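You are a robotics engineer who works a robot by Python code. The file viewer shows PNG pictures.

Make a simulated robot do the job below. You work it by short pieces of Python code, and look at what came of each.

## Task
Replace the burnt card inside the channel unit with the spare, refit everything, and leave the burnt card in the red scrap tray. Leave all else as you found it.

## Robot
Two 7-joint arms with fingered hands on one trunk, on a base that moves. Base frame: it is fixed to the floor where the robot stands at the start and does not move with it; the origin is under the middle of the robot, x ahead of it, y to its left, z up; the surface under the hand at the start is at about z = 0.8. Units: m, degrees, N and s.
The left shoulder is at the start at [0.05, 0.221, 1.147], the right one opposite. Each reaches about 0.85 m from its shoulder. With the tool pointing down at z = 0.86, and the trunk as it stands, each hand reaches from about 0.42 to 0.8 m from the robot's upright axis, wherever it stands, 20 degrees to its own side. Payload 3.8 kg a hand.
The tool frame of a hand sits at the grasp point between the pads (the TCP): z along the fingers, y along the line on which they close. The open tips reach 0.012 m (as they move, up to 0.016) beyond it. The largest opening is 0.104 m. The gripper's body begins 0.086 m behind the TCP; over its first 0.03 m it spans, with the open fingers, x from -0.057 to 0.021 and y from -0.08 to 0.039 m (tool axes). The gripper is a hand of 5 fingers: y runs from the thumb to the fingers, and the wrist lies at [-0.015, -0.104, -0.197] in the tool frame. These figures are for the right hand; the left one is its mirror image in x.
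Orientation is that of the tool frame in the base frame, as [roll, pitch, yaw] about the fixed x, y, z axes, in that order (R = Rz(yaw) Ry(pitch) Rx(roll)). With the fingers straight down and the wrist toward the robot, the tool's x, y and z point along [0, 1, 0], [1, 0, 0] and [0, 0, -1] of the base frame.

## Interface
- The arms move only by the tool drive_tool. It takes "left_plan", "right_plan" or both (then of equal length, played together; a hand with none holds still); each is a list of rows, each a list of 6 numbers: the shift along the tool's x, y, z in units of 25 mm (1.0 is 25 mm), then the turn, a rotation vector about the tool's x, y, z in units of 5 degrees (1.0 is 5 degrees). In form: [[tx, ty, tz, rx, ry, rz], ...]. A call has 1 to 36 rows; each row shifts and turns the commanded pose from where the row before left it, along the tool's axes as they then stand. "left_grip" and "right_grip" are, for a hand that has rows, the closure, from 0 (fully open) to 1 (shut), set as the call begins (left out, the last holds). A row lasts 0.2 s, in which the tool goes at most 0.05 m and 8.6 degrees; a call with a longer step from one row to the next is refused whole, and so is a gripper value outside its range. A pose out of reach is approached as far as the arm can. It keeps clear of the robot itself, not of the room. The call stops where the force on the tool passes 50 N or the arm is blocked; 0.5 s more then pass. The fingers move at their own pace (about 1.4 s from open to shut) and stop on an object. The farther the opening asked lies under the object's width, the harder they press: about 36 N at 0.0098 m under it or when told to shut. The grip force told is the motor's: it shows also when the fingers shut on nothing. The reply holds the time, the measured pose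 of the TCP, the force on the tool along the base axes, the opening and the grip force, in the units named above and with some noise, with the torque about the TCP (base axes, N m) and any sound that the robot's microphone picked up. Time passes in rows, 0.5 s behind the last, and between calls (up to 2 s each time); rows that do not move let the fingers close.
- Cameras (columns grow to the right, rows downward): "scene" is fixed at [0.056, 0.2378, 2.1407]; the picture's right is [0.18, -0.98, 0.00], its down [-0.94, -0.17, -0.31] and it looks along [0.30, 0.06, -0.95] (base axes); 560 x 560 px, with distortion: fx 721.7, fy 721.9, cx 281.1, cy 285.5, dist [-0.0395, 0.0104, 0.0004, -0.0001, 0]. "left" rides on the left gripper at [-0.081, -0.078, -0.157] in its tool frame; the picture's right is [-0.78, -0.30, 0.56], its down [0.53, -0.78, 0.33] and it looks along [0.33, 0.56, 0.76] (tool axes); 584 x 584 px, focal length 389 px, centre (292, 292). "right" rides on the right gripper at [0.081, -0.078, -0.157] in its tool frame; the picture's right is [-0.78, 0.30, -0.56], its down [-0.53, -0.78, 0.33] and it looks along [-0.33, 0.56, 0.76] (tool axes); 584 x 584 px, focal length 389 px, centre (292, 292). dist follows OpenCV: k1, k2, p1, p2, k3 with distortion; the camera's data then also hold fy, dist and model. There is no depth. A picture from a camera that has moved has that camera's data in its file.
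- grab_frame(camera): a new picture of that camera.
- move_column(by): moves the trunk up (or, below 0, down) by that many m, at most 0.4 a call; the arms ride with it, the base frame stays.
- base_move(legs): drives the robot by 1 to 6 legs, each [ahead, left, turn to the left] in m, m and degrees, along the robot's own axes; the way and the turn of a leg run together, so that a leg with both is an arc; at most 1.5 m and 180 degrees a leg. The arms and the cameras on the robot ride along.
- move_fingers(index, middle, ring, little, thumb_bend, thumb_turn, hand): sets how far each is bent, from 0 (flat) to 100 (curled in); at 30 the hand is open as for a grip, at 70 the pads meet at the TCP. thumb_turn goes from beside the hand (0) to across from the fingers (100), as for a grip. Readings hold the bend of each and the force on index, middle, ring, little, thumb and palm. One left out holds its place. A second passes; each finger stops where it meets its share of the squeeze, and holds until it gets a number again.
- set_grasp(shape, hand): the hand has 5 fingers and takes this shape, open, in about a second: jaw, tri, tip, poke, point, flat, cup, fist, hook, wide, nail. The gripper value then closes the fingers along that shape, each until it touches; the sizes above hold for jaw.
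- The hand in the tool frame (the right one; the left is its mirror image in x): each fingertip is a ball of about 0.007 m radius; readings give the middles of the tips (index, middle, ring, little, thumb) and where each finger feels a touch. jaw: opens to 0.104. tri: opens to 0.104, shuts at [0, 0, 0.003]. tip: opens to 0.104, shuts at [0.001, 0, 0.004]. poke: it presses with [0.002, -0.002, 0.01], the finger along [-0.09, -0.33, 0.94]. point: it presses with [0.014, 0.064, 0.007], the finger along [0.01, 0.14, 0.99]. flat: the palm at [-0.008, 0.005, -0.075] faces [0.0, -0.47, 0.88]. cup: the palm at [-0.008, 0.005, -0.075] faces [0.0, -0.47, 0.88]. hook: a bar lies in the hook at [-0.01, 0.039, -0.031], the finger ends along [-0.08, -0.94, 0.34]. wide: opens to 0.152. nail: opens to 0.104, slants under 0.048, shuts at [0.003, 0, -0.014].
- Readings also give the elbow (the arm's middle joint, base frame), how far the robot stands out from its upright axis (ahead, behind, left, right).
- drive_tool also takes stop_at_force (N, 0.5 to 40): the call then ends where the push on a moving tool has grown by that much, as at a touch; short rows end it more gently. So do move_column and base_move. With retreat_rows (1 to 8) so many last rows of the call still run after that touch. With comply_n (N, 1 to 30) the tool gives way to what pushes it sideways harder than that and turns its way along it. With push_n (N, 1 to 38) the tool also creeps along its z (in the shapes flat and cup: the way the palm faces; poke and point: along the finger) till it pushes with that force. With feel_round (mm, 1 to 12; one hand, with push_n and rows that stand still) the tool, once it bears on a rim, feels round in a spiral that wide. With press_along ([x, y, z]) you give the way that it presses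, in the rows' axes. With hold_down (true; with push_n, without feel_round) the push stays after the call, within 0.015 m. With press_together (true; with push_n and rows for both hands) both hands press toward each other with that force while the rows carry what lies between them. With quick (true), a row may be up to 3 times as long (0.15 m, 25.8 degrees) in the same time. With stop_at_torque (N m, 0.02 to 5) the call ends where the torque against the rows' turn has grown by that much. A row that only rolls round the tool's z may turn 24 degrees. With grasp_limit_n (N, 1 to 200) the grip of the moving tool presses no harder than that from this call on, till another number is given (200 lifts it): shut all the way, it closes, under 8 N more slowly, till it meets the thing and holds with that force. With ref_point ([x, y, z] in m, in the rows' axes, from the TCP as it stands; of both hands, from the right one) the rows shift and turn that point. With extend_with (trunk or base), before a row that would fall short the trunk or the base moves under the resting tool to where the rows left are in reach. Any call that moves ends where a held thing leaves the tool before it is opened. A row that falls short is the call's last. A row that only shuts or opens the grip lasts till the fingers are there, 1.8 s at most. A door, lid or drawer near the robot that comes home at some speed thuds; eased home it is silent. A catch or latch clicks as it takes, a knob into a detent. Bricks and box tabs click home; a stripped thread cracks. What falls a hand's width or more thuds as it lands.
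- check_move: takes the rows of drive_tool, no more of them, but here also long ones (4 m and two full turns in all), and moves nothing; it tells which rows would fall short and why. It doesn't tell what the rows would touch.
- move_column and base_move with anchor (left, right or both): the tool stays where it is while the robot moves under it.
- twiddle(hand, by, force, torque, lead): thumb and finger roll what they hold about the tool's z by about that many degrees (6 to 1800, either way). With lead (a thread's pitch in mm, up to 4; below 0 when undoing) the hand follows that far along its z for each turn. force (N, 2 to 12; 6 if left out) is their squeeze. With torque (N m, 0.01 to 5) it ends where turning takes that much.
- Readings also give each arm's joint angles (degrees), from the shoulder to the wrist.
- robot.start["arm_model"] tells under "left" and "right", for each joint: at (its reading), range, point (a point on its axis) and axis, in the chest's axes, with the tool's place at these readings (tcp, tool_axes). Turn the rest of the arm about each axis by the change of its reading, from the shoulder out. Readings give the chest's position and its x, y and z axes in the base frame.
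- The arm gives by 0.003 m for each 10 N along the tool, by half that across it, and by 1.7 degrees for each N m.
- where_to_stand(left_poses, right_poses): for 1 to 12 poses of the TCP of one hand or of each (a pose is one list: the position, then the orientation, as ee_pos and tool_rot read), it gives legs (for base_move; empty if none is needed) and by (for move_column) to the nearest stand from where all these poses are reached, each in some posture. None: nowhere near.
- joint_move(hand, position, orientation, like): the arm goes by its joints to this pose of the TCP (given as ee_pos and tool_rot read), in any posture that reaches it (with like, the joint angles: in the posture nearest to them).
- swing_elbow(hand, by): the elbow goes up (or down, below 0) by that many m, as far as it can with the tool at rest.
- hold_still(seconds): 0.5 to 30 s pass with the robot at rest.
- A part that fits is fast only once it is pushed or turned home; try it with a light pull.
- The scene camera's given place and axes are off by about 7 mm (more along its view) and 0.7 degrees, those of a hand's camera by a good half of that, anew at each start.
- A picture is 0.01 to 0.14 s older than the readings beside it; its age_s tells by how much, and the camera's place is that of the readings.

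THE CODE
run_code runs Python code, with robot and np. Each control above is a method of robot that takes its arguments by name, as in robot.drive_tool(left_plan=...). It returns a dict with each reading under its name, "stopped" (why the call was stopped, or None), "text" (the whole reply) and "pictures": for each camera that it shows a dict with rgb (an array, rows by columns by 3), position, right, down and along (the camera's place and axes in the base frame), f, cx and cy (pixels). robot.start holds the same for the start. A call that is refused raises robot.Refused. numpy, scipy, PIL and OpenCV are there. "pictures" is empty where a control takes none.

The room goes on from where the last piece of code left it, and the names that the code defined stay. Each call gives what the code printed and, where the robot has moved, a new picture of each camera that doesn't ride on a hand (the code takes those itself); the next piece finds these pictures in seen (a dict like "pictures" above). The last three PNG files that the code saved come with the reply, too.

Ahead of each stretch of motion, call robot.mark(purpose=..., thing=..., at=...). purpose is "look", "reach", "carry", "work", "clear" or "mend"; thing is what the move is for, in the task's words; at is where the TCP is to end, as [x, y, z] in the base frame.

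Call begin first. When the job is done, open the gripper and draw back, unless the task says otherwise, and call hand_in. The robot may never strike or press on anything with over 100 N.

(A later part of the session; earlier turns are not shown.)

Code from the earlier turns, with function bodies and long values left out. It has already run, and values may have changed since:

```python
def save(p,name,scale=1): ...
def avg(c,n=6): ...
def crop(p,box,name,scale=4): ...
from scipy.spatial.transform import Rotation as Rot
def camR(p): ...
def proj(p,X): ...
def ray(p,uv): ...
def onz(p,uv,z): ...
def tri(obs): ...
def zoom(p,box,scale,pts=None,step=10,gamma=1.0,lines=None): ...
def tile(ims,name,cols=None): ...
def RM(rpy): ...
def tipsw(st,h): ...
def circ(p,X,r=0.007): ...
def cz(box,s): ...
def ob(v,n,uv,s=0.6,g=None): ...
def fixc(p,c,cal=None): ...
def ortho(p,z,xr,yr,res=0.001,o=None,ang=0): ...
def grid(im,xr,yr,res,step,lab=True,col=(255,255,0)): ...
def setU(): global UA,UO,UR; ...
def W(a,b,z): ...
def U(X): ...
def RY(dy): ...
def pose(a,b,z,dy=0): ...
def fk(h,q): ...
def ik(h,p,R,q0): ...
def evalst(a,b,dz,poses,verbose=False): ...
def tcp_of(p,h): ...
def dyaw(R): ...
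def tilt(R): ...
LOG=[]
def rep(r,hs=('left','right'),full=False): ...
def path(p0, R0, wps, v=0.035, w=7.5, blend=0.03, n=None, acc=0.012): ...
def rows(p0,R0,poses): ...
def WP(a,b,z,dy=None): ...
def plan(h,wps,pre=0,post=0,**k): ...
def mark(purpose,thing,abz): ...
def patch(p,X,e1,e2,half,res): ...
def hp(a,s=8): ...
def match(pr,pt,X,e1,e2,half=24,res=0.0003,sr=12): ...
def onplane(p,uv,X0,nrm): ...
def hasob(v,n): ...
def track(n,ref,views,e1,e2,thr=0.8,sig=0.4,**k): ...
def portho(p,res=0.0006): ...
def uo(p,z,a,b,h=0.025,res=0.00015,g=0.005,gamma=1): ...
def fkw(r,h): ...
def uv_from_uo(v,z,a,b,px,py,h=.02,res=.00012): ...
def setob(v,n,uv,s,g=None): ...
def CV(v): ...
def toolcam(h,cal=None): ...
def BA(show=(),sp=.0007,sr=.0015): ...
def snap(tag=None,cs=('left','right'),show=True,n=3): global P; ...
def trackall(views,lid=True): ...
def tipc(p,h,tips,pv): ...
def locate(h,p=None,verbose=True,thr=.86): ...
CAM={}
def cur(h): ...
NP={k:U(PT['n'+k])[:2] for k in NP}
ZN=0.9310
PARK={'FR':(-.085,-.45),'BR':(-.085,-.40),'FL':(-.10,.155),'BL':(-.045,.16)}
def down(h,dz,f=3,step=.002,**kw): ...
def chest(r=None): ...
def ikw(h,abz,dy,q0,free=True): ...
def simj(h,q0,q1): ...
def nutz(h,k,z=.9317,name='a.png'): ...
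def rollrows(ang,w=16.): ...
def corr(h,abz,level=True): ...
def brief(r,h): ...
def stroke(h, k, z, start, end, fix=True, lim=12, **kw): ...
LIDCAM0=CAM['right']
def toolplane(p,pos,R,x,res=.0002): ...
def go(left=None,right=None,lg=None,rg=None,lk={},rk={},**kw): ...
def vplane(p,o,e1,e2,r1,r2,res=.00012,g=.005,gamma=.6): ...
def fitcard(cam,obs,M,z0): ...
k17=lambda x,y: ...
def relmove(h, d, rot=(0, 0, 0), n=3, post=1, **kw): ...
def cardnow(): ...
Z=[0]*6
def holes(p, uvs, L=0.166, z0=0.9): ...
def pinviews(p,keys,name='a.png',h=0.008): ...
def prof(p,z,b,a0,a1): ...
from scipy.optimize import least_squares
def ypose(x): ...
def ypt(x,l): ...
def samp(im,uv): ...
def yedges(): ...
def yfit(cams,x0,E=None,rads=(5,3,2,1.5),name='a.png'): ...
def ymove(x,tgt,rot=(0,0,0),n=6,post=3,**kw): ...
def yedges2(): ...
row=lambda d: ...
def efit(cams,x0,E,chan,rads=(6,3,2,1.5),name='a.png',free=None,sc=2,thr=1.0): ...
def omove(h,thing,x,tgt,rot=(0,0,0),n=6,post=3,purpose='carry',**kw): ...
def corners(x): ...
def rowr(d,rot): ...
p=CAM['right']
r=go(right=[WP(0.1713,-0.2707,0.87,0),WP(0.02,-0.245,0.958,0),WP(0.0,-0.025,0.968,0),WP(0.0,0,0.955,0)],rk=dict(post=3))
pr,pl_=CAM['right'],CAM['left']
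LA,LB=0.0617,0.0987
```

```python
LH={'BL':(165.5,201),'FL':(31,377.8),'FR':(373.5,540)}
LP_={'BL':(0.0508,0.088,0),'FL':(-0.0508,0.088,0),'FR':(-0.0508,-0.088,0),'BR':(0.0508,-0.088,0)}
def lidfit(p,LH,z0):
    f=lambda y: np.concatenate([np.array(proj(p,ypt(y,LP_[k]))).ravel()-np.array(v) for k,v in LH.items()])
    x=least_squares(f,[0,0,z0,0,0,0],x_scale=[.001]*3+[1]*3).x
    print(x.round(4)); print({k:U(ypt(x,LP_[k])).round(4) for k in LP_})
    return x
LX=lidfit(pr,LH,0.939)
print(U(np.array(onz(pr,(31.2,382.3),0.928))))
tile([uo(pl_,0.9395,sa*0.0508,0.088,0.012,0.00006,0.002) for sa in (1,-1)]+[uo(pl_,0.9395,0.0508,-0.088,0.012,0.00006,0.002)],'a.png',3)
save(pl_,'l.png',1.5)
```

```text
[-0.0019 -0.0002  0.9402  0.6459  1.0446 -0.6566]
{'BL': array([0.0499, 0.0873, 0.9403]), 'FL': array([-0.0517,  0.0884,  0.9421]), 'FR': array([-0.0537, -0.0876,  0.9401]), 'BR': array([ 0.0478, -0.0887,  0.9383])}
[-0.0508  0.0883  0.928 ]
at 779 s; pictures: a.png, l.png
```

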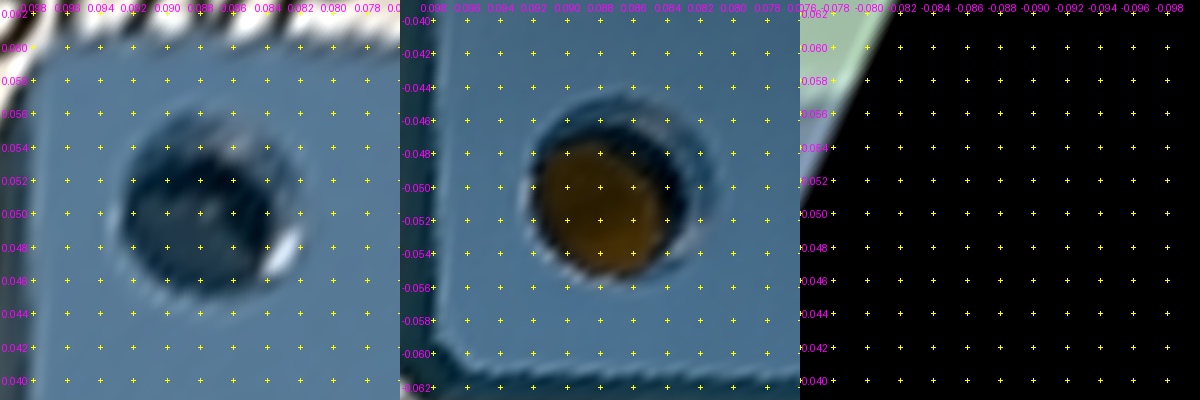

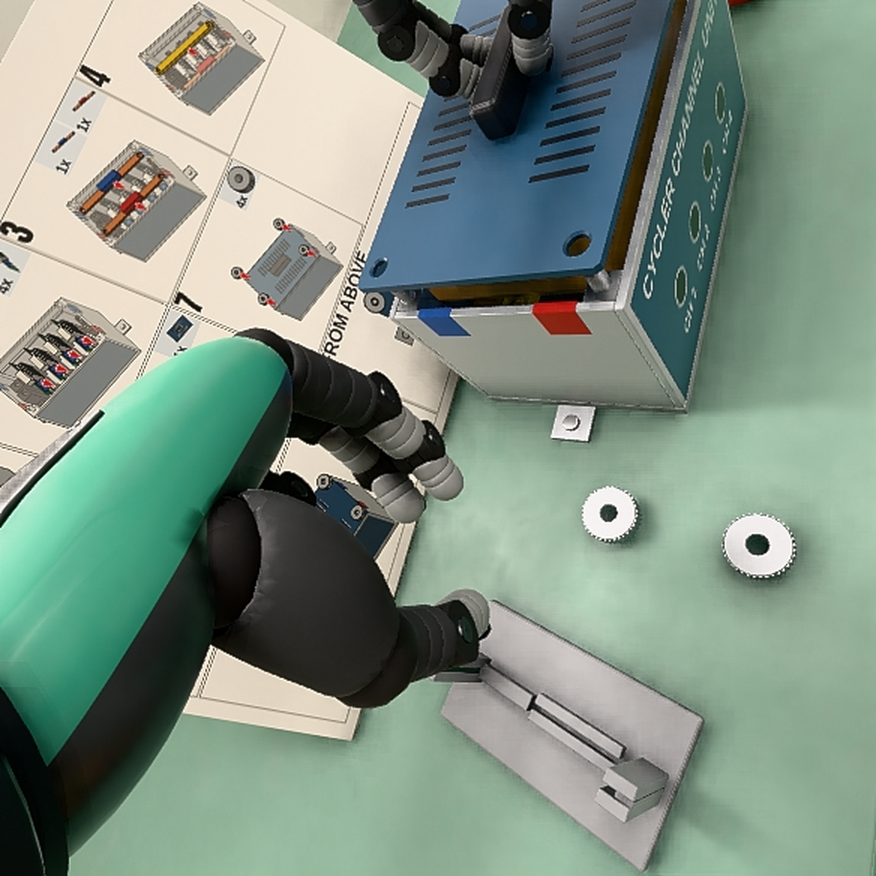

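```python
r=omove('right','lid',LX,(0,0,0.9337),n=3)
locate('right');pr=CAM['right']
tile([zoom(pr,(140,170,200,230),7),zoom(pr,(0,350,70,410),7),zoom(pr,(345,505,405,565),7)],'a.png',3)
LX=lidfit(pr,LH,0.934)
```

```text
t 779.9 stopped: None
  > left_mean force: [-0.41, 0.38, -0.08]
  > right_mean force: [-0.12, 0.05, -2.6]
  > right_touch: [[0.0089, 0.0072, 0.0046], [-0.0075, 0.008, 0.0039], -, -, [0.0012, -0.0082, 0.0027]]
  > right joints allow a turn about the tool's z of: [70.0, -50.0]
  right U [-0.0003 -0.0001  0.9498] dy 0.9 tilt [ 1.  -0.5] F [-0.2, 0.1, -3.5] T [-0.03, 0.03, 0.0] gap 0.0091 grip 22.5 ff [11.0, 9.6, 0.1, 0.0, 20.5, 0.0] elb [-0.2  -0.33  1.15] q [  99.    8.  -92.   87. -127.   82.  -99.]
  loc right [-0.0002 -0.0001  0.9498] dy 0.89 [ 0.97 -0.52] n 9 rms 0.11 raw [-0.0002 -0.0007  0.9494]
[-0.0007  0.0012  0.9351  0.0036  0.5192  0.0229]
{'BL': array([0.05  , 0.0892, 0.9347]), 'FL': array([-0.0516,  0.0892,  0.9356]), 'FR': array([-0.0515, -0.0868,  0.9356]), 'BR': array([ 0.0501, -0.0868,  0.9347])}
at 780 s; pictures: scene, a.png
```

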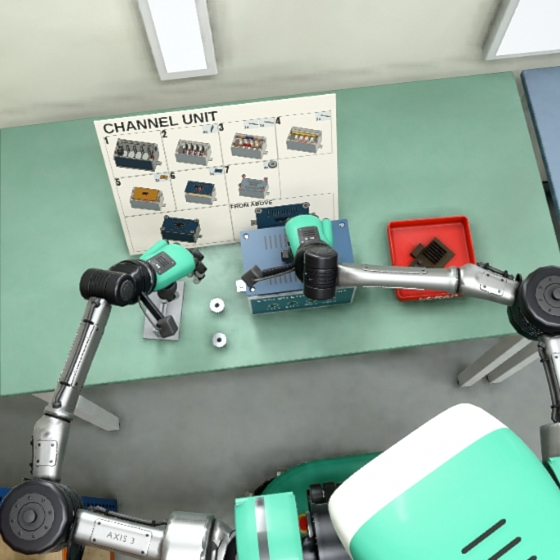

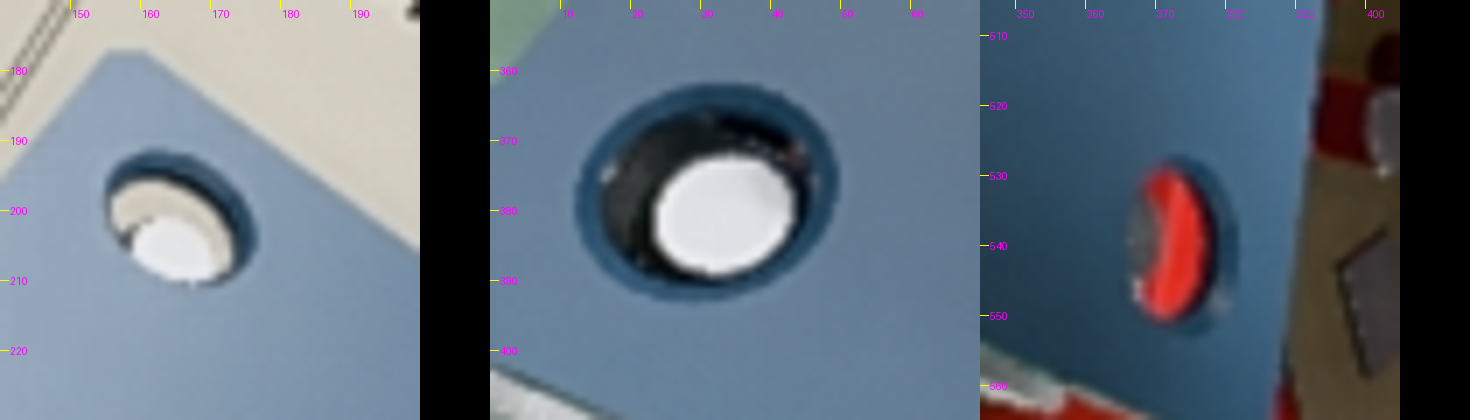

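```python
Rt=cur('right')[1]
mark('carry','lid',(0.0003,-0.001,0.9317))
r=robot.drive_tool(right_plan=[row((0.0006,-0.0009,-0.001))]+[row((0,0,-0.0015))]*4+[row((0,0,-0.0025))]*4+[row((0,0,-0.0015))]*4,stop_at_force=6)
rep(r,['right']);print(r['right_fingertips'])
locate('right');pr=CAM['right']
save(pr,'r.png',1.5)
LX=lidfit(pr,LH,0.917)
```

```text
t 783.1 stopped: stopped in row 13 (right hand): the force on the tool changed by as much as was asked; the commanded pose now lies on the row's line, as far along as the tool got
  > right_touch: [[0.0084, 0.0073, 0.0028], [-0.0148, 0.0075, 0.0091], -, -, [-0.0003, -0.0089, 0.0019]]
  > right joints allow a turn about the tool's z of: [70.0, -50.0]
  > stopped in row 13 (right hand): the force on the tool changed by as much as was asked; the commanded pose now lies on the row's line, as far along as the tool got
  right U [ 0.0011 -0.0004  0.9319] dy 1.1 tilt [ 1.2 -0.4] F [-0.5, 0.4, -0.9] T [0.04, -0.05, 0.02] gap 0.0079 grip 22.3 ff [10.5, 8.3, 0.0, 0.0, 19.6, 0.0] elb [-0.2  -0.33  1.14] q [  98.    8.  -93.   87. -128.   81.  -98.]
[[0.0085, 0.0087, 0.0032], [-0.0105, 0.0097, 0.0029], [-0.0257, -0.0051, -0.0657], [-0.0359, -0.006, -0.0698], [0.0014, -0.0112, 0.0019]]
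  loc right [ 0.0011 -0.0004  0.9319] dy 1.06 [ 1.17 -0.45] n 11 rms 0.14 raw [ 0.0019 -0.0007  0.9324]
[0.0007 0.001  0.9173 0.0743 0.3206 0.1902]
{'BL': array([0.0512, 0.0892, 0.9171]), 'FL': array([-0.0504,  0.0888,  0.9177]), 'FR': array([-0.0499, -0.0872,  0.9174]), 'BR': array([ 0.0517, -0.0868,  0.9169])}
at 783 s; pictures: scene, r.png
```

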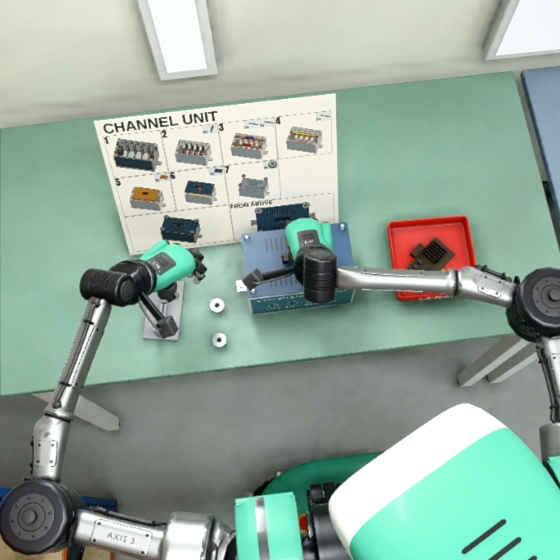

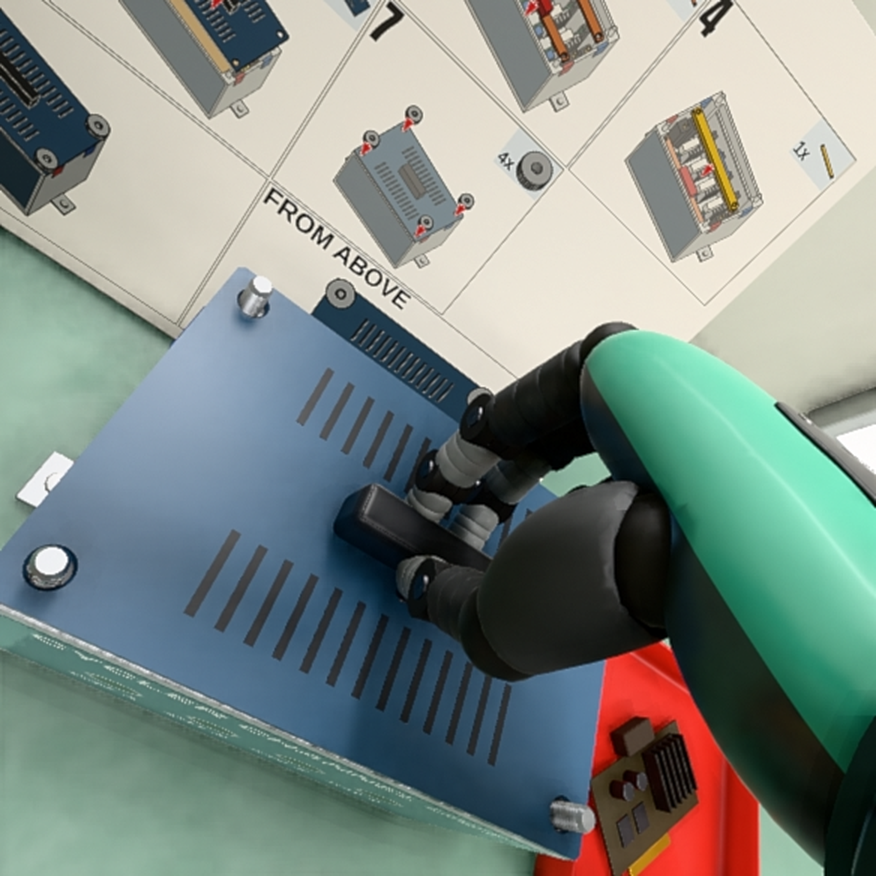

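```python
LID_ON=True
def rowto(p0,R0,p1,R1,n):
    out=[];Rs=Rot.from_matrix(R0.T@R1).as_rotvec()/n; R=R0.copy(); d=(p1-p0)/n
    for i in range(n):
        out.append(list(R.T@d/0.025)+list(np.degrees(Rs)/5)); R=R@Rot.from_rotvec(Rs).as_matrix()
    return out
def rng(h,k,dy0,sign,step=10,n=22):
    p0,R0=cur(h); p1=W(*NP[k],0.935)
    pl=rowto(p0,R0,p1,RY(dy0),8)+[[0,0,0,0,0,-sign*step/5]]*n
    r=robot.check_move(**{h+'_plan':pl}); return r['text']
print(NP)
for h,k,d0 in (('right','FR',0),('right','BR',0),('left','FL',0),('left','BL',0),('left','FR',0),('left','BR',0)):
    for sg in (1,-1):
        print(h,k,sg,rng(h,k,d0,sg)[:330].replace('\n',' | '))
```

```text
{'FL': array([-0.0508,  0.088 ]), 'BL': array([0.0508, 0.088 ]), 'BR': array([ 0.0508, -0.088 ]), 'FR': array([-0.0508, -0.088 ])}
right FR 1 right hand would fall short: row 15, 16, 17, 18, 19, 20, 21, 22, 23, 24, 25, 26, 27, 28, 29, 30 (row 15: joint 7 at its end (1 is at the shoulder); short by 0.001 m and 9.0 degrees; another posture of the arm reaches the last pose; with extend_with the robot looks for a place from which the rows are in reach) | right fingertips at
right FR -1 every row is in reach | right fingertips at the last pose, as now bent (base frame): [[0.467, 0.198, 0.931], [0.474, 0.216, 0.931], [0.493, 0.224, 1.0], [0.498, 0.233, 1.004], [0.488, 0.197, 0.932]]
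right BR 1 right hand would fall short: row 14, 15, 16, 17, 18, 19, 20, 21, 22, 23, 24, 25, 26, 27, 28, 29, 30 (row 14: joint 7 at its end (1 is at the shoulder); short by 0.0 m and 11.0 degrees; no clear posture reaches the last pose from here; it does with the base 0.071 m ahead and 0.071 to the left and the trunk moved by -0.15; it does
right BR -1 right hand would fall short: row 18, 19, 20, 21, 22, 23, 24, 25, 26, 27, 28, 29, 30 (row 18: joint 2 at its end (1 is at the shoulder); short by 0.002 m and 11.0 degrees; the last pose is in reach with the trunk moved by -0.15 m; with extend_with the robot looks for a place from which the rows are in reach) | right fingertips at t
left FL 1 left hand would fall short: row 12, 13, 14, 15, 16, 17, 18, 19, 20, 21, 22, 23, 24, 25, 26, 27, 28, 29 (row 12: the arm would meet the other arm; short by 0.0 m and 10.0 degrees; another posture of the arm reaches the last pose; with extend_with the robot looks for a place from which the rows are in reach) | left fingertips at the
left FL -1 every row is in reach | left fingertips at the last pose, as now bent (base frame): [[0.409, 0.388, 0.931], [0.401, 0.373, 0.931], [0.423, 0.347, 0.991], [0.42, 0.336, 0.997], [0.447, 0.364, 0.932]]
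left BL 1 left hand would fall short: row 13, 14, 15, 16, 17, 18, 19, 20, 21, 22, 23, 24, 25, 26, 27, 28, 29, 30 (row 13: the arm would meet the other arm; short by 0.0 m and 11.0 degrees; the last pose is in reach with the trunk moved by -0.05 m; with extend_with the robot looks for a place from which the rows are in reach) | left fingerti
left BL -1 left hand would fall short: row 22, 23, 24, 25, 26, 27, 28, 29, 30 (row 22: the arm is stretched; short by 0.003 m and 7.0 degrees; another posture of the arm reaches the last pose; with extend_with the robot looks for a place from which the rows are in reach) | left fingertips at the last pose, as now bent (base frame): [[0.506, 
left FR 1 left hand would fall short: row 6, 7, 8, 9, 10, 11, 12, 13, 14, 15, 16, 17, 18, 19, 20, 21, 22, 23, 24, 25 (row 6: the arm would meet the other arm; short by 0.034 m and 6.0 degrees; another posture of the arm reaches the last pose; with extend_with the robot looks for a place from which the rows are in reach) | left fingertips at
left FR -1 left hand would fall short: row 6, 7, 8, 9, 10, 11, 12, 13, 14, 15, 16, 17, 18, 19, 20, 21, 22, 23, 24 (row 6: the arm would meet the other arm; short by 0.034 m and 6.0 degrees; another posture of the arm reaches the last pose; with extend_with the robot looks for a place from which the rows are in reach) | left fingertips at the
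left BR 1 left hand would fall short: row 6, 7, 8, 9, 10, 11, 12, 13, 14, 15, 16, 17, 18, 19, 20, 21, 22, 23, 24, 25, 26, 27, 28, 29, 30 (row 6: the arm would meet the other arm; short by 0.03 m and 5.0 degrees; the last pose is in reach with the trunk moved by -0.1 m; with extend_with the robot looks for a place from which the rows are i
left BR -1 left hand would fall short: row 6, 7, 8, 9, 10, 11, 12, 13, 14, 15, 21, 22, 23, 24, 25, 26, 27, 28, 29, 30 (row 6: the arm would meet the other arm; short by 0.03 m and 5.0 degrees; no clear posture reaches the last pose from here; it does with the base 0.1 m ahead and 0.0 to the left and the trunk moved by -0.15; it does with t
at 783 s; pictures: scene
```

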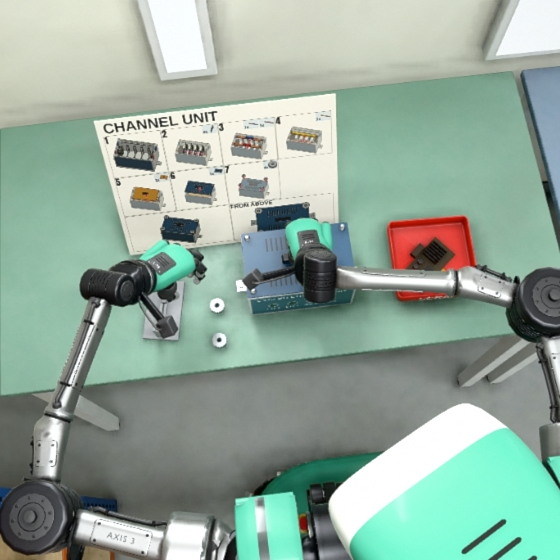

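```python
print(type(LOG),len(LOG))
print(str(LOG[0])[:600] if len(LOG) else '')
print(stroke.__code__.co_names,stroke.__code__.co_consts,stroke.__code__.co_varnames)
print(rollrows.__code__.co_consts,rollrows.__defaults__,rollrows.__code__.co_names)
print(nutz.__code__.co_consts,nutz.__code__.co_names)
print(ZN,PARK)
```

```text
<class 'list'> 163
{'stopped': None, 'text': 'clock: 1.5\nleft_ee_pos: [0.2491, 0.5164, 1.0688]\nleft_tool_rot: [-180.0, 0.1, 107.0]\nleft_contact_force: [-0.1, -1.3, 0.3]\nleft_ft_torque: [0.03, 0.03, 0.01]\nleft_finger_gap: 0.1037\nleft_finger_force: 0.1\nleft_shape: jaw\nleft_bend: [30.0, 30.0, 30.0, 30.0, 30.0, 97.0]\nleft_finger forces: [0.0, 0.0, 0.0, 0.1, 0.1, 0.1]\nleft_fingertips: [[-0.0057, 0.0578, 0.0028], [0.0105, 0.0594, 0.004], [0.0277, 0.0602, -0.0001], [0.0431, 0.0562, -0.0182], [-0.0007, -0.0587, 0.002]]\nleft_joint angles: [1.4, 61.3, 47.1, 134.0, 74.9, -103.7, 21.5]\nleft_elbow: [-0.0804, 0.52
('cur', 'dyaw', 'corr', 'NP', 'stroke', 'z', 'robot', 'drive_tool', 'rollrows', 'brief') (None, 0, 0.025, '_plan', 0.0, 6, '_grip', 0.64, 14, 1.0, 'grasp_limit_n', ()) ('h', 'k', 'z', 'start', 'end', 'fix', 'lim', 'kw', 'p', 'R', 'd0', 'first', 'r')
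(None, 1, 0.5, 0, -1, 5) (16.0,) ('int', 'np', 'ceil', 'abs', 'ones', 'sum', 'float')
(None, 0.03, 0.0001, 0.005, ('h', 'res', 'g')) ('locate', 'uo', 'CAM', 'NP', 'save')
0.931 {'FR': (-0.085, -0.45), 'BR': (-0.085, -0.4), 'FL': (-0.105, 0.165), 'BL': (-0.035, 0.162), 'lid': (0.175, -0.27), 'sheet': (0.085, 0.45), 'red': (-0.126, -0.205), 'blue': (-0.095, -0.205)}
at 783 s; pictures: none, as the robot has not moved
```

```python
for i,r_ in enumerate(LOG):
    t=r_.get('clock'); 
    ex=[l for l in r_['text'].split('\n') if l.startswith('heard') or 'roll' in l or 'torque' in l.split(':')[0] and 'ft_' not in l]
    if t and (t<140 or ex):
        print(i,t,str(r_['stopped'])[:60],'L',r_.get('left_ft_torque',[0]*3)[2],r_.get('left_finger_force'),'R',r_.get('right_ft_torque',[0]*3)[2],r_.get('right_finger_force'),ex)
```

```text
0 1.5 None L 0.01 0.1 R 0.0 0.1 []
1 6.1 None L -0.01 0.0 R 0.0 0.1 []
2 7.7 None L -0.01 0.1 R 0.0 0.1 []
3 68.5 None L 0.03 0.0 R -0.01 0.1 ['fingers rolled: -720.0']
4 138.4 it has come off its thread and is still held L 0.01 0.0 R -0.04 9.3 ['fingers rolled: -920.0']
8 151.7 the wrist has no room to roll L 0.0 9.0 R 0.0 0.1 ['fingers rolled: 0.0', 'stopped: the wrist has no room to roll']
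12 226.1 None L -0.02 0.0 R 0.02 0.1 ['fingers rolled: -850.0']
13 275.5 the grip shut on nothing L 0.0 8.9 R -0.02 0.1 ['fingers rolled: -416.0']
15 302.3 it has come off its thread and is still held L -0.02 8.7 R -0.04 0.0 ['fingers rolled: -350.0']
19 376.5 None L 0.0 0.1 R -0.02 0.0 ['fingers rolled: -360.0']
94 628.2 None L 0.01 25.4 R 0.02 19.9 ['heard: pop']
107 665.6 None L 0.02 25.0 R -0.03 19.8 ['heard: snap']
at 783 s; pictures: none, as the robot has not moved
```

```python
print([U(np.array(onz(pl_,(u/1.5,v/1.5),0.816))).round(4) for u,v in ((609,513),(757,544))])
mark('clear','lid',(-0.084,-0.4005,0.855))
r=go(right=[WP(0.001,-0.001,0.965,1),WP(-0.02,-0.12,0.975,-3),WP(-0.075,-0.37,0.93,-10),WP(-0.084,-0.4005,0.855,-10)],rg=0.7,rk=dict(pre=2,post=1))
mark('reach','nut',(-0.035,0.162,0.815))
robot.set_grasp(shape='tip',hand='left')
r=go(left=[WP(-0.035,0.175,0.9,-28),WP(-0.035,0.162,0.845,-18)],lg=0.58,lk=dict(post=2))
locate('left');locate('right')
tile([uo(CAM['left'],0.816,-0.035,0.162,0.025,0.0001,0.005),uo(CAM['right'],0.816,-0.084,-0.4,0.025,0.0001,0.005),uo(CAM['right'],0.816,-0.084,-0.449,0.025,0.0001,0.005)],'a.png',3)
save(CAM['left'],'l.png',1.5);print(r['left_fingertips'])
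```

```text
[array([-0.0375,  0.1618,  0.816 ]), array([-0.1061,  0.1638,  0.816 ])]
t 788.3 stopped: None
  > right joints allow a turn about the tool's z of: [310.0, -30.0]
  right U [-0.0855 -0.4008  0.8531] dy -9.9 tilt [0.1 0.1] F [-1.0, -0.6, -0.6] T [0.03, 0.0, -0.05] gap 0.0288 grip 0.1 ff [0.0, 0.0, 0.0, 0.1, 0.0, 0.0] elb [-0.43 -0.61  1.13] q [  86.   83.  -96.  128. -138.   59. -110.]
t 792.0 stopped: None
  > left_mean force: [-0.11, -0.39, 0.1]
  > right_mean force: [0.24, 0.0, -0.3]
  > left joints allow a turn about the tool's z of: [180.0, -150.0]
  left U [-0.0349  0.1615  0.8457] dy -18.2 tilt [-0.  0.] F [-0.3, 0.2, -0.5] T [-0.01, 0.02, 0.01] gap 0.0423 grip 0.0 ff [0.0, 0.0, 0.0, 0.1, 0.0, 0.0] elb [-0.39  0.39  1.13] q [ 89.  75. -98. 114.  61. -43.  33.]
  loc left [-0.0349  0.1615  0.8457] dy -18.25 [-0.01  0.03] n 5 rms 0.42 raw [-0.0324  0.1613  0.8457]
  loc right [-0.0858 -0.4029  0.8543] dy -9.94 [0.05 0.12] n 0 rms 0.00 raw [-0.0858 -0.4029  0.8543]
[[0.0006, 0.0288, 0.0044], [0.0097, -0.0043, -0.0471], [0.0245, -0.0071, -0.0558], [0.0355, -0.0079, -0.0622], [0.0, -0.0283, 0.0028]]
at 792 s; pictures: scene, a.png, l.png
```

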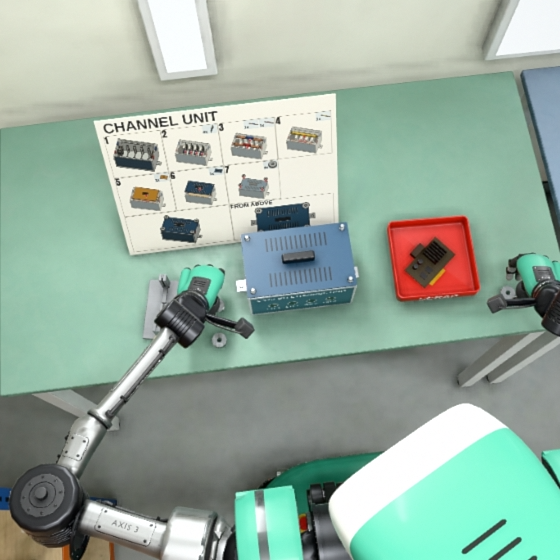

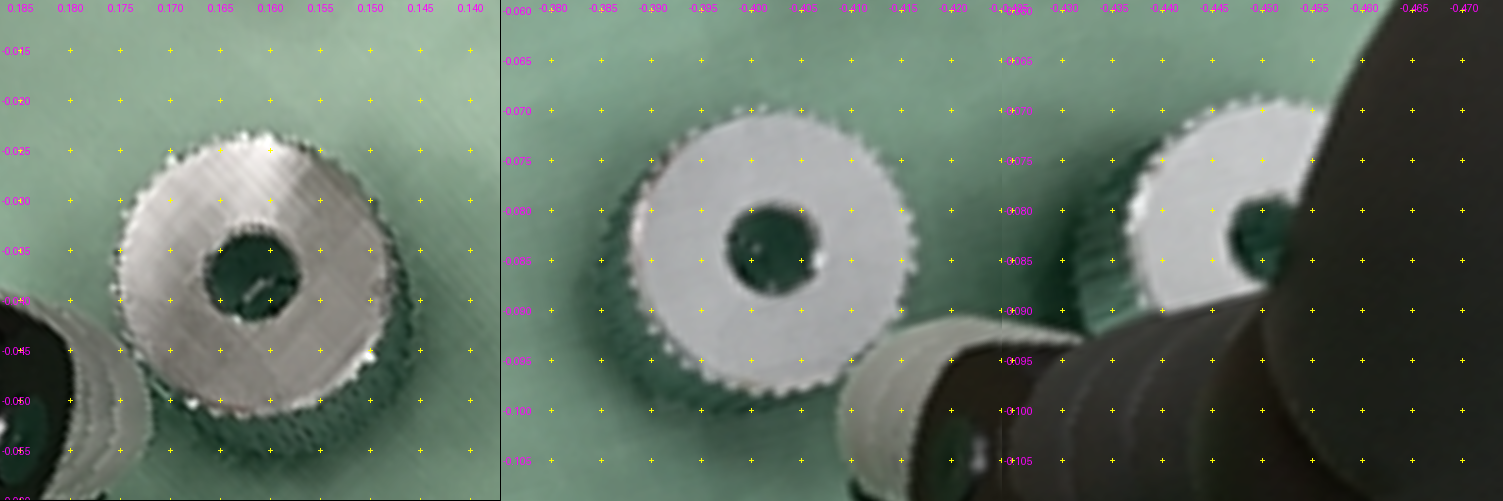

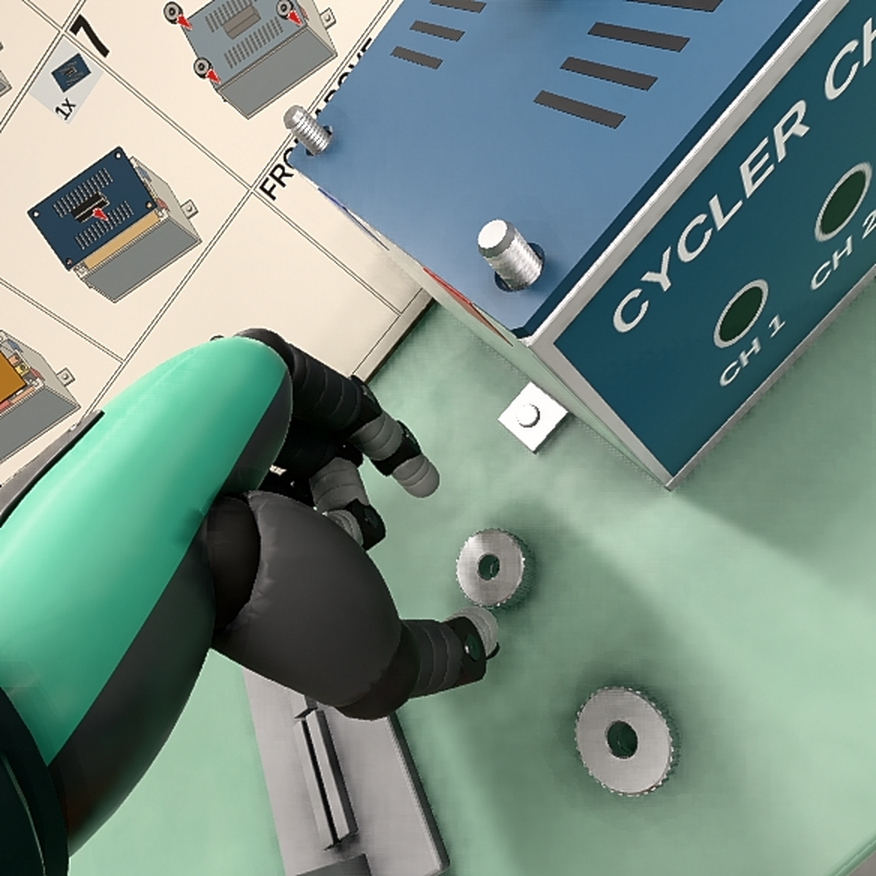

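```python
r=go(left=[WP(-0.0375,0.1617,0.83,-18),WP(-0.0375,0.1617,0.8148,-18)],lk=dict(post=2))
locate('left')
t=U(cur('left')[0])
im0=uo(CAM['left'],0.816,t[0],t[1],0.025,0.0001,0.005)
print(t)
tile([im0],'a.png',1)
```

```text
t 793.1 stopped: None
  > left_mean force: [0.25, -0.01, 0.14]
  > right_mean force: [-0.17, 0.13, 0.26]
  > left joints allow a turn about the tool's z of: [180.0, -150.0]
  left U [-0.0375  0.1621  0.8137] dy -17.8 tilt [ 0.1 -0.1] F [0.5, 1.2, 0.4] T [0.02, -0.02, -0.02] gap 0.0423 grip 0.1 ff [0.1, 0.1, 0.0, 0.1, 0.1, 0.1] elb [-0.39  0.39  1.12] q [ 85.  74. -99. 113.  56. -40.  37.]
  loc left [-0.0375  0.1621  0.8137] dy -17.83 [ 0.08 -0.09] n 3 rms 0.69 raw [-0.0366  0.1629  0.8135]
[-0.0375  0.1621  0.8137]
at 793 s; pictures: scene, a.png
```

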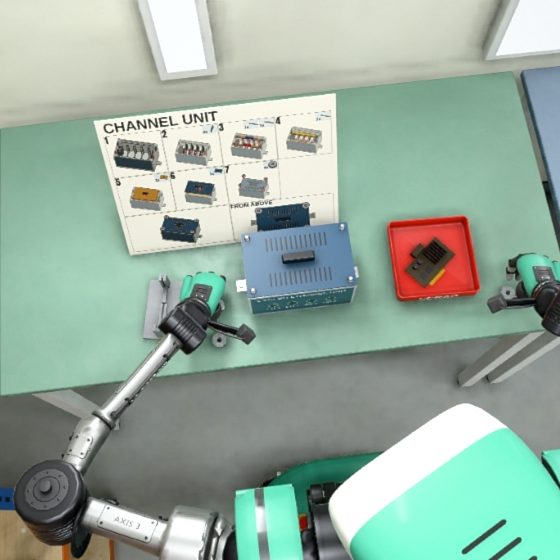

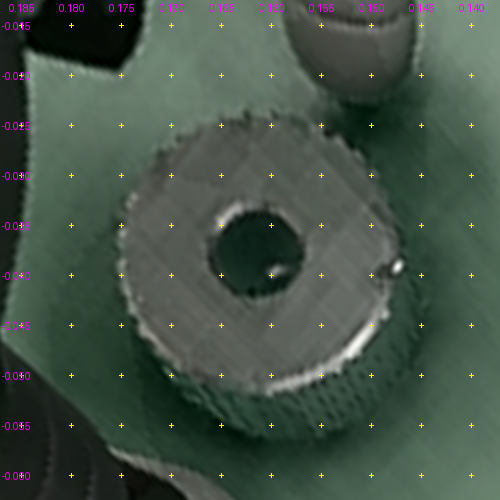

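```python
r=robot.drive_tool(left_plan=[Z]*3,left_grip=1,grasp_limit_n=12)
rep(r,['left']);print(r['left_fingertips'])
N0=CAM['left']
mark('carry','nut',(0.0508,0.088,0.936))
r=go(left=[WP(-0.0375,0.162,0.87,-16),WP(-0.015,0.15,0.955,15),WP(0.045,0.094,0.968,62),WP(0.0508,0.088,0.95,70)],lk=dict(post=3))
locate('left');p=CAM['left'];save(p,'l.png',1.5)
t=U(cur('left')[0])
tile([uo(p,t[2]+0.0023,0.0508,0.088,0.025,0.0001,0.005),uo(p,0.917,0.0508,0.088,0.025,0.0001,0.005),uo(p,0.928,-0.0508,0.088,0.0125,0.00005,0.002)],'a.png',3)
```

```text
t 795.3 stopped: None
  > left_mean force: [-0.06, -0.07, 0.25]
  > left_touch: [[-0.0002, 0.0109, 0.004], -, -, -, [-0.0003, -0.015, 0.0033]]
  > right_mean force: [-0.19, -0.11, -0.19]
  > left joints allow a turn about the tool's z of: [180.0, -150.0]
  left U [-0.0376  0.1621  0.8136] dy -17.8 tilt [ 0.1 -0.1] F [0.4, 0.2, -0.2] T [0.01, -0.01, 0.01] gap 0.0208 grip 11.8 ff [11.1, 0.1, 0.0, 0.1, 11.1, 0.1] elb [-0.39  0.39  1.12] q [ 85.  74. -99. 113.  56. -40.  37.]
[[0.0005, 0.0148, 0.0031], [0.0085, -0.0031, -0.0558], [0.0251, -0.006, -0.0628], [0.0361, -0.0073, -0.0694], [0.0, -0.0215, 0.0028]]
t 799.2 stopped: None
  > left_mean force: [0.1, -0.09, -0.38]
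  > left_touch: [[-0.0001, 0.0115, 0.0044], -, -, -, [0.0, -0.0156, 0.0023]]
  > right_mean force: [-0.21, -0.11, 0.22]
  > left joints allow a turn about the tool's z of: [200.0, -60.0]
  left U [0.052  0.0887 0.9501] dy 69.9 tilt [-0.4 -0. ] F [-0.4, -1.3, -0.5] T [0.01, -0.01, -0.02] gap 0.0208 grip 12.5 ff [11.0, 0.1, 0.0, 0.0, 10.9, 0.1] elb [-0.22  0.24  1.15] q [  99.   29.  -91.   82.   59. -108.  117.]
  loc left [0.052  0.0887 0.9501] dy 69.88 [-0.42 -0.05] n 14 rms 0.42 raw [0.0535 0.0879 0.9494]
at 799 s; pictures: scene, l.png, a.png
```

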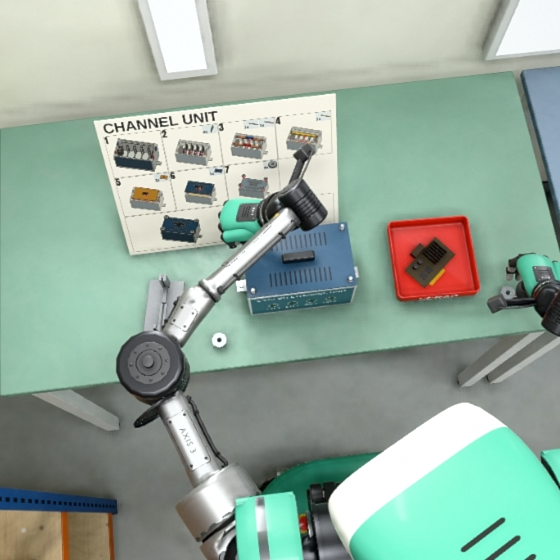

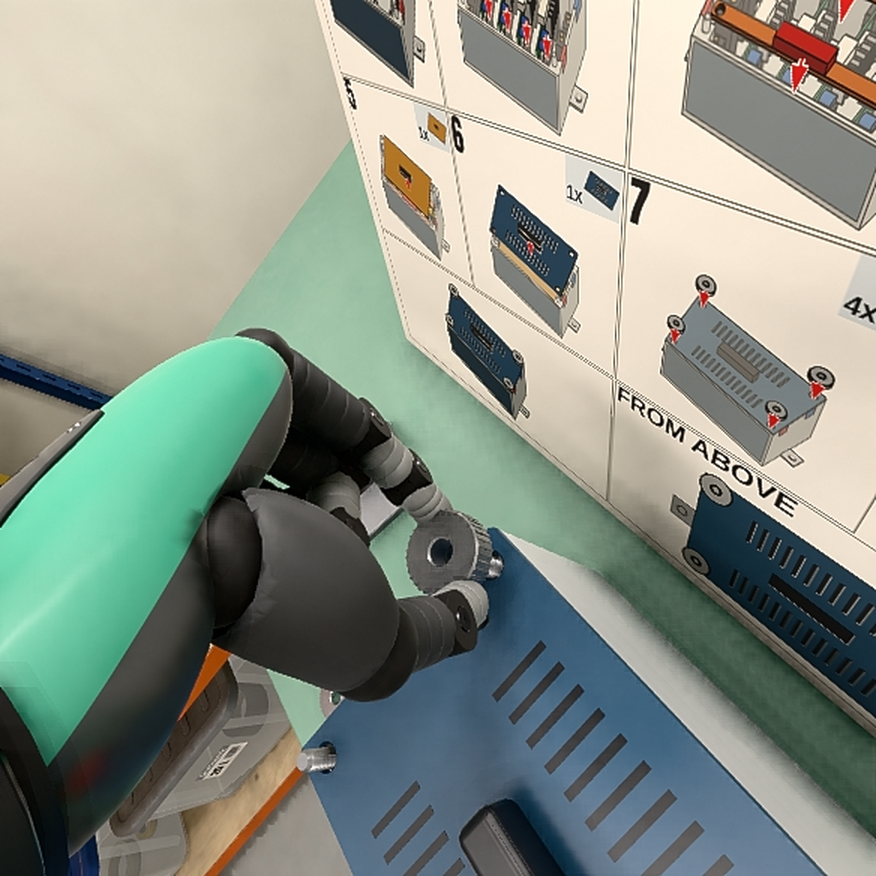

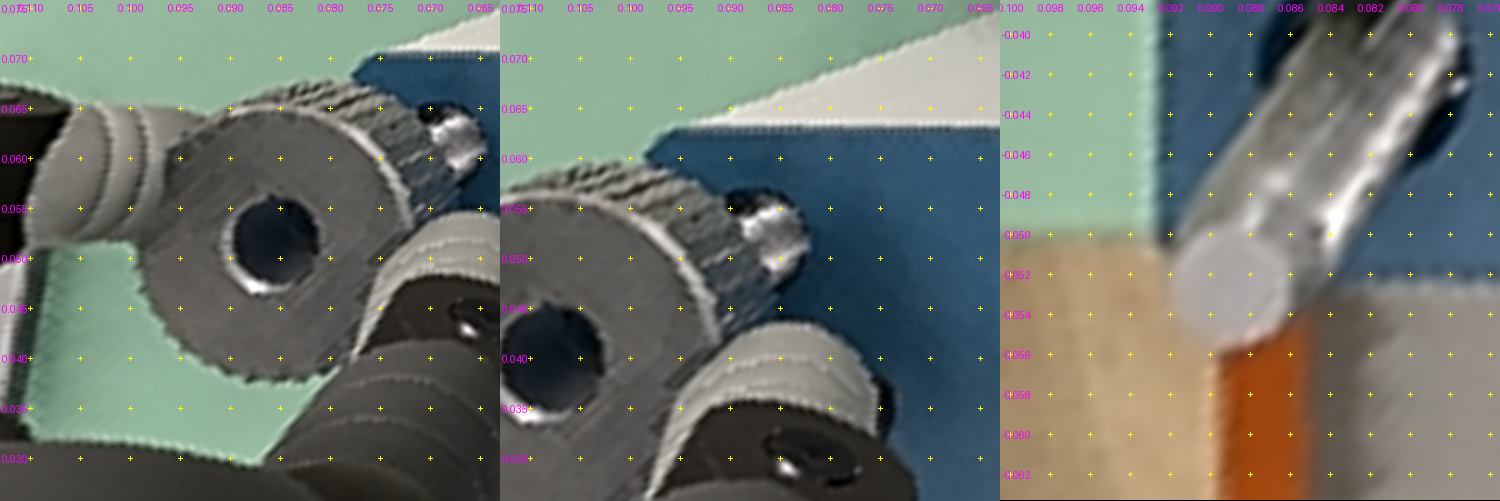

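```python
LID_ON=False
locate('left');p=CAM['left']
t=U(cur('left')[0])
tile([uo(p,t[2]+0.0023,0.0508,0.088,0.025,0.0001,0.005),uo(p,0.917,0.0508,0.088,0.025,0.0001,0.005),uo(p,0.928,-0.0508,0.088,0.0125,0.00005,0.002)],'a.png',3)
# stud-top height from two earlier views
print(U(tri([(pl_,(588/1.5,263/1.5)),(pr,(50/1.5,561/1.5))])[0]) if False else '')
```

```text
loc left [0.0521 0.0887 0.9495] dy 69.96 [-0.34  0.04] n 11 rms 0.36 raw [0.0535 0.0879 0.9494]
at 799 s; pictures: a.png
```

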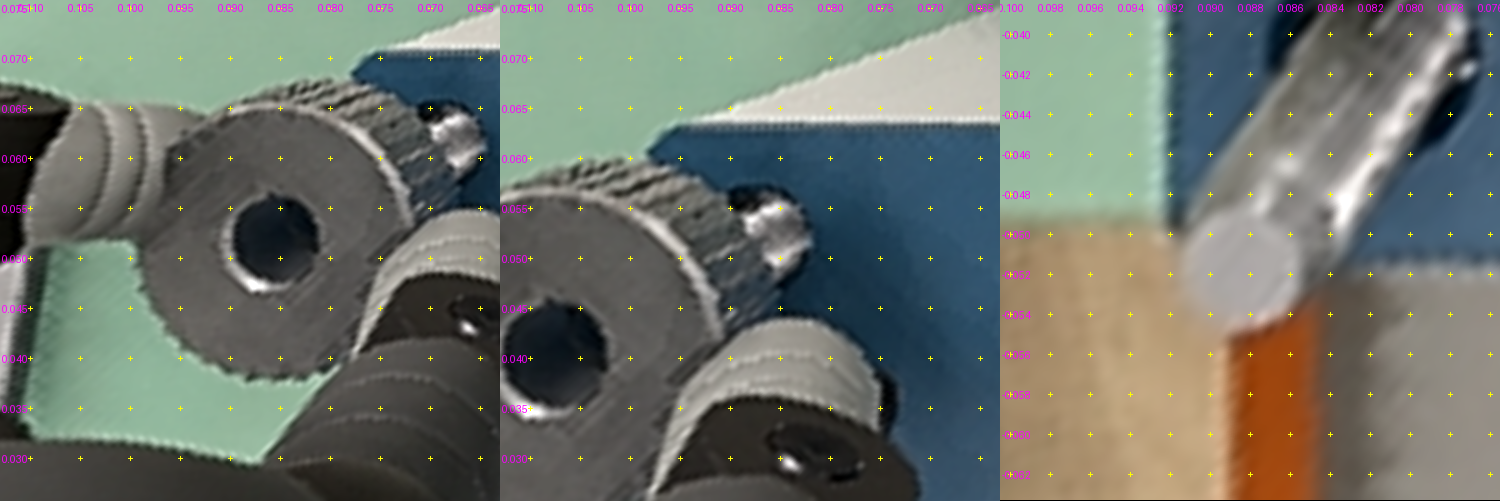

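```python
def nutoff(h,nut_ab,ztop):
    pp,RR=cur(h); return RR.T@(W(nut_ab[0],nut_ab[1],ztop)-pp)
NO=nutoff('left',(0.0515,0.0858),t[2]+0.0023);print(NO)
def nutpos(h): 
    pp,RR=cur(h); return U(pp+RR@NO)
mark('carry','nut',(0.0516,0.0909,0.935))
r=relmove('left',(-0.0005,0.002,-0.005),n=2,post=2)
locate('left');n_=nutpos('left');print(n_)
Rt=cur('left')[1]
d=np.array([0.051,0.088])-n_[:2]
assert np.linalg.norm(d)<0.002
r=robot.drive_tool(left_plan=[row((0.7*d[0],0.7*d[1],-0.001))]+[row((0,0,-0.0015))]*8,stop_at_force=3)
rep(r,['left']);print(nutpos('left'))
p=CAM['left']
tile([zoom(p,(240,310,370,430),6)],'a.png',1)
```

```text
[-0.0004 -0.0029 -0.0023]
t 800.1 stopped: None
  > left_mean force: [-0.29, 0.14, -0.47]
  > left_touch: [[0.0002, 0.0104, 0.0034], -, -, -, [0.0005, -0.0146, 0.0032]]
  > right_mean force: [0.14, 0.21, -0.42]
  > left joints allow a turn about the tool's z of: [190.0, -60.0]
  left U [0.0519 0.0903 0.9447] dy 69.9 tilt [-0.4  0. ] F [-1.0, 0.4, -0.4] T [0.02, -0.02, -0.01] gap 0.0208 grip 12.2 ff [10.9, 0.0, 0.0, 0.1, 10.9, 0.0] elb [-0.22  0.24  1.15] q [  99.   30.  -91.   82.   58. -108.  117.]
  loc left [0.0519 0.0903 0.9447] dy 69.93 [-0.38  0.05] n 11 rms 0.36 raw [0.0537 0.0904 0.9459]
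[0.0513 0.0874 0.947 ]
t 802.2 stopped: stopped in row 8 (left hand): the force on the tool changed by as much as was asked; the commanded pose now lies on the row's line, as far along as the tool got
  > left_touch: [[-0.0016, 0.0095, 0.0043], -, -, -, [-0.0009, -0.0162, 0.002]]
  > left joints allow a turn about the tool's z of: [200.0, -60.0]
  > stopped in row 8 (left hand): the force on the tool changed by as much as was asked; the commanded pose now lies on the row's line, as far along as the tool got
  left U [0.0509 0.0912 0.9376] dy 69.9 tilt [-0.2  0.1] F [-2.0, -1.0, 1.1] T [0.06, 0.03, -0.01] gap 0.0199 grip 12.2 ff [10.9, 0.1, 0.0, 0.0, 11.2, 0.0] elb [-0.22  0.24  1.14] q [  98.   30.  -91.   82.   58. -108.  117.]
[0.0503 0.0883 0.9399]
at 802 s; pictures: scene, a.png
```

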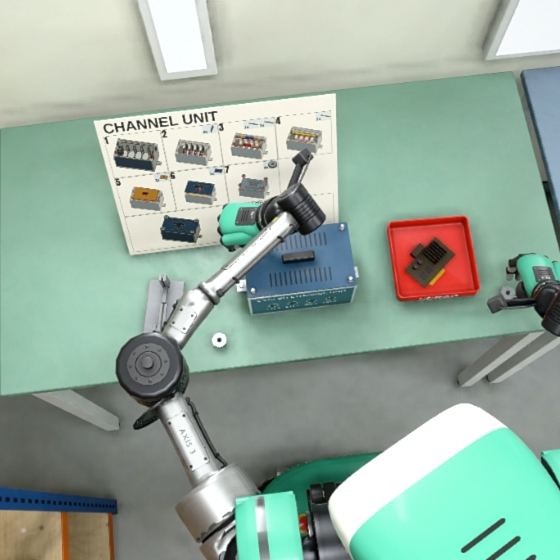

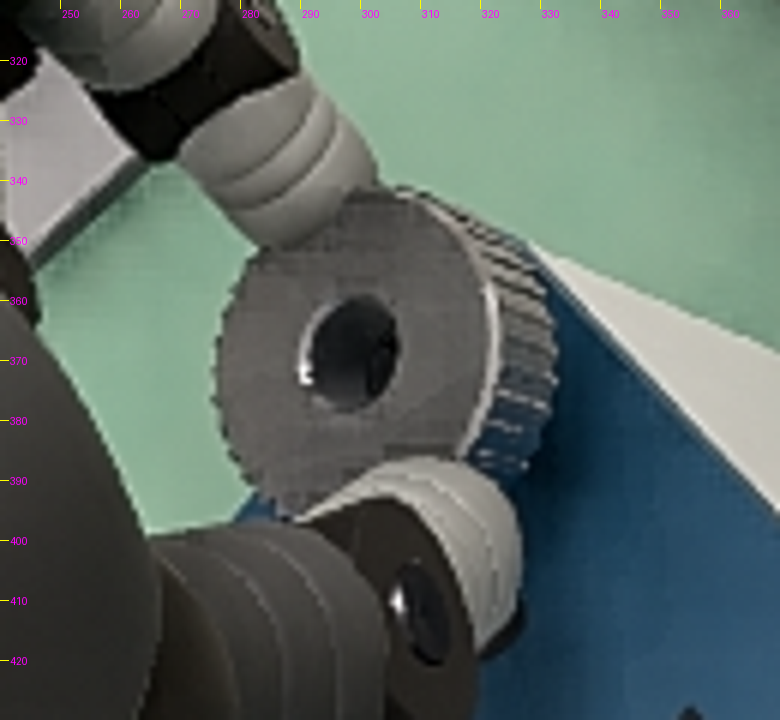

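```python
locate('left');p=CAM['left'];t=U(cur('left')[0])
pm=avg('left',4);q=dict(p);q['rgb']=pm['rgb']
tile([uo(q,z_,0.0508,0.088,0.025,0.0001,0.005) for z_ in (t[2]+0.0023,0.9373)]+[uo(N0,0.816,-0.0378,0.1615,0.025,0.0001,0.005)],'a.png',3)
tile([zoom(q,(260,325,345,410),8),zoom(N0,(260,325,345,410),8)],'b.png',2)
```

```text
loc left [0.0509 0.0912 0.9376] dy 69.92 [-0.2   0.11] n 11 rms 0.38 raw [0.0527 0.0921 0.9388]
at 802 s; pictures: a.png, b.png
```

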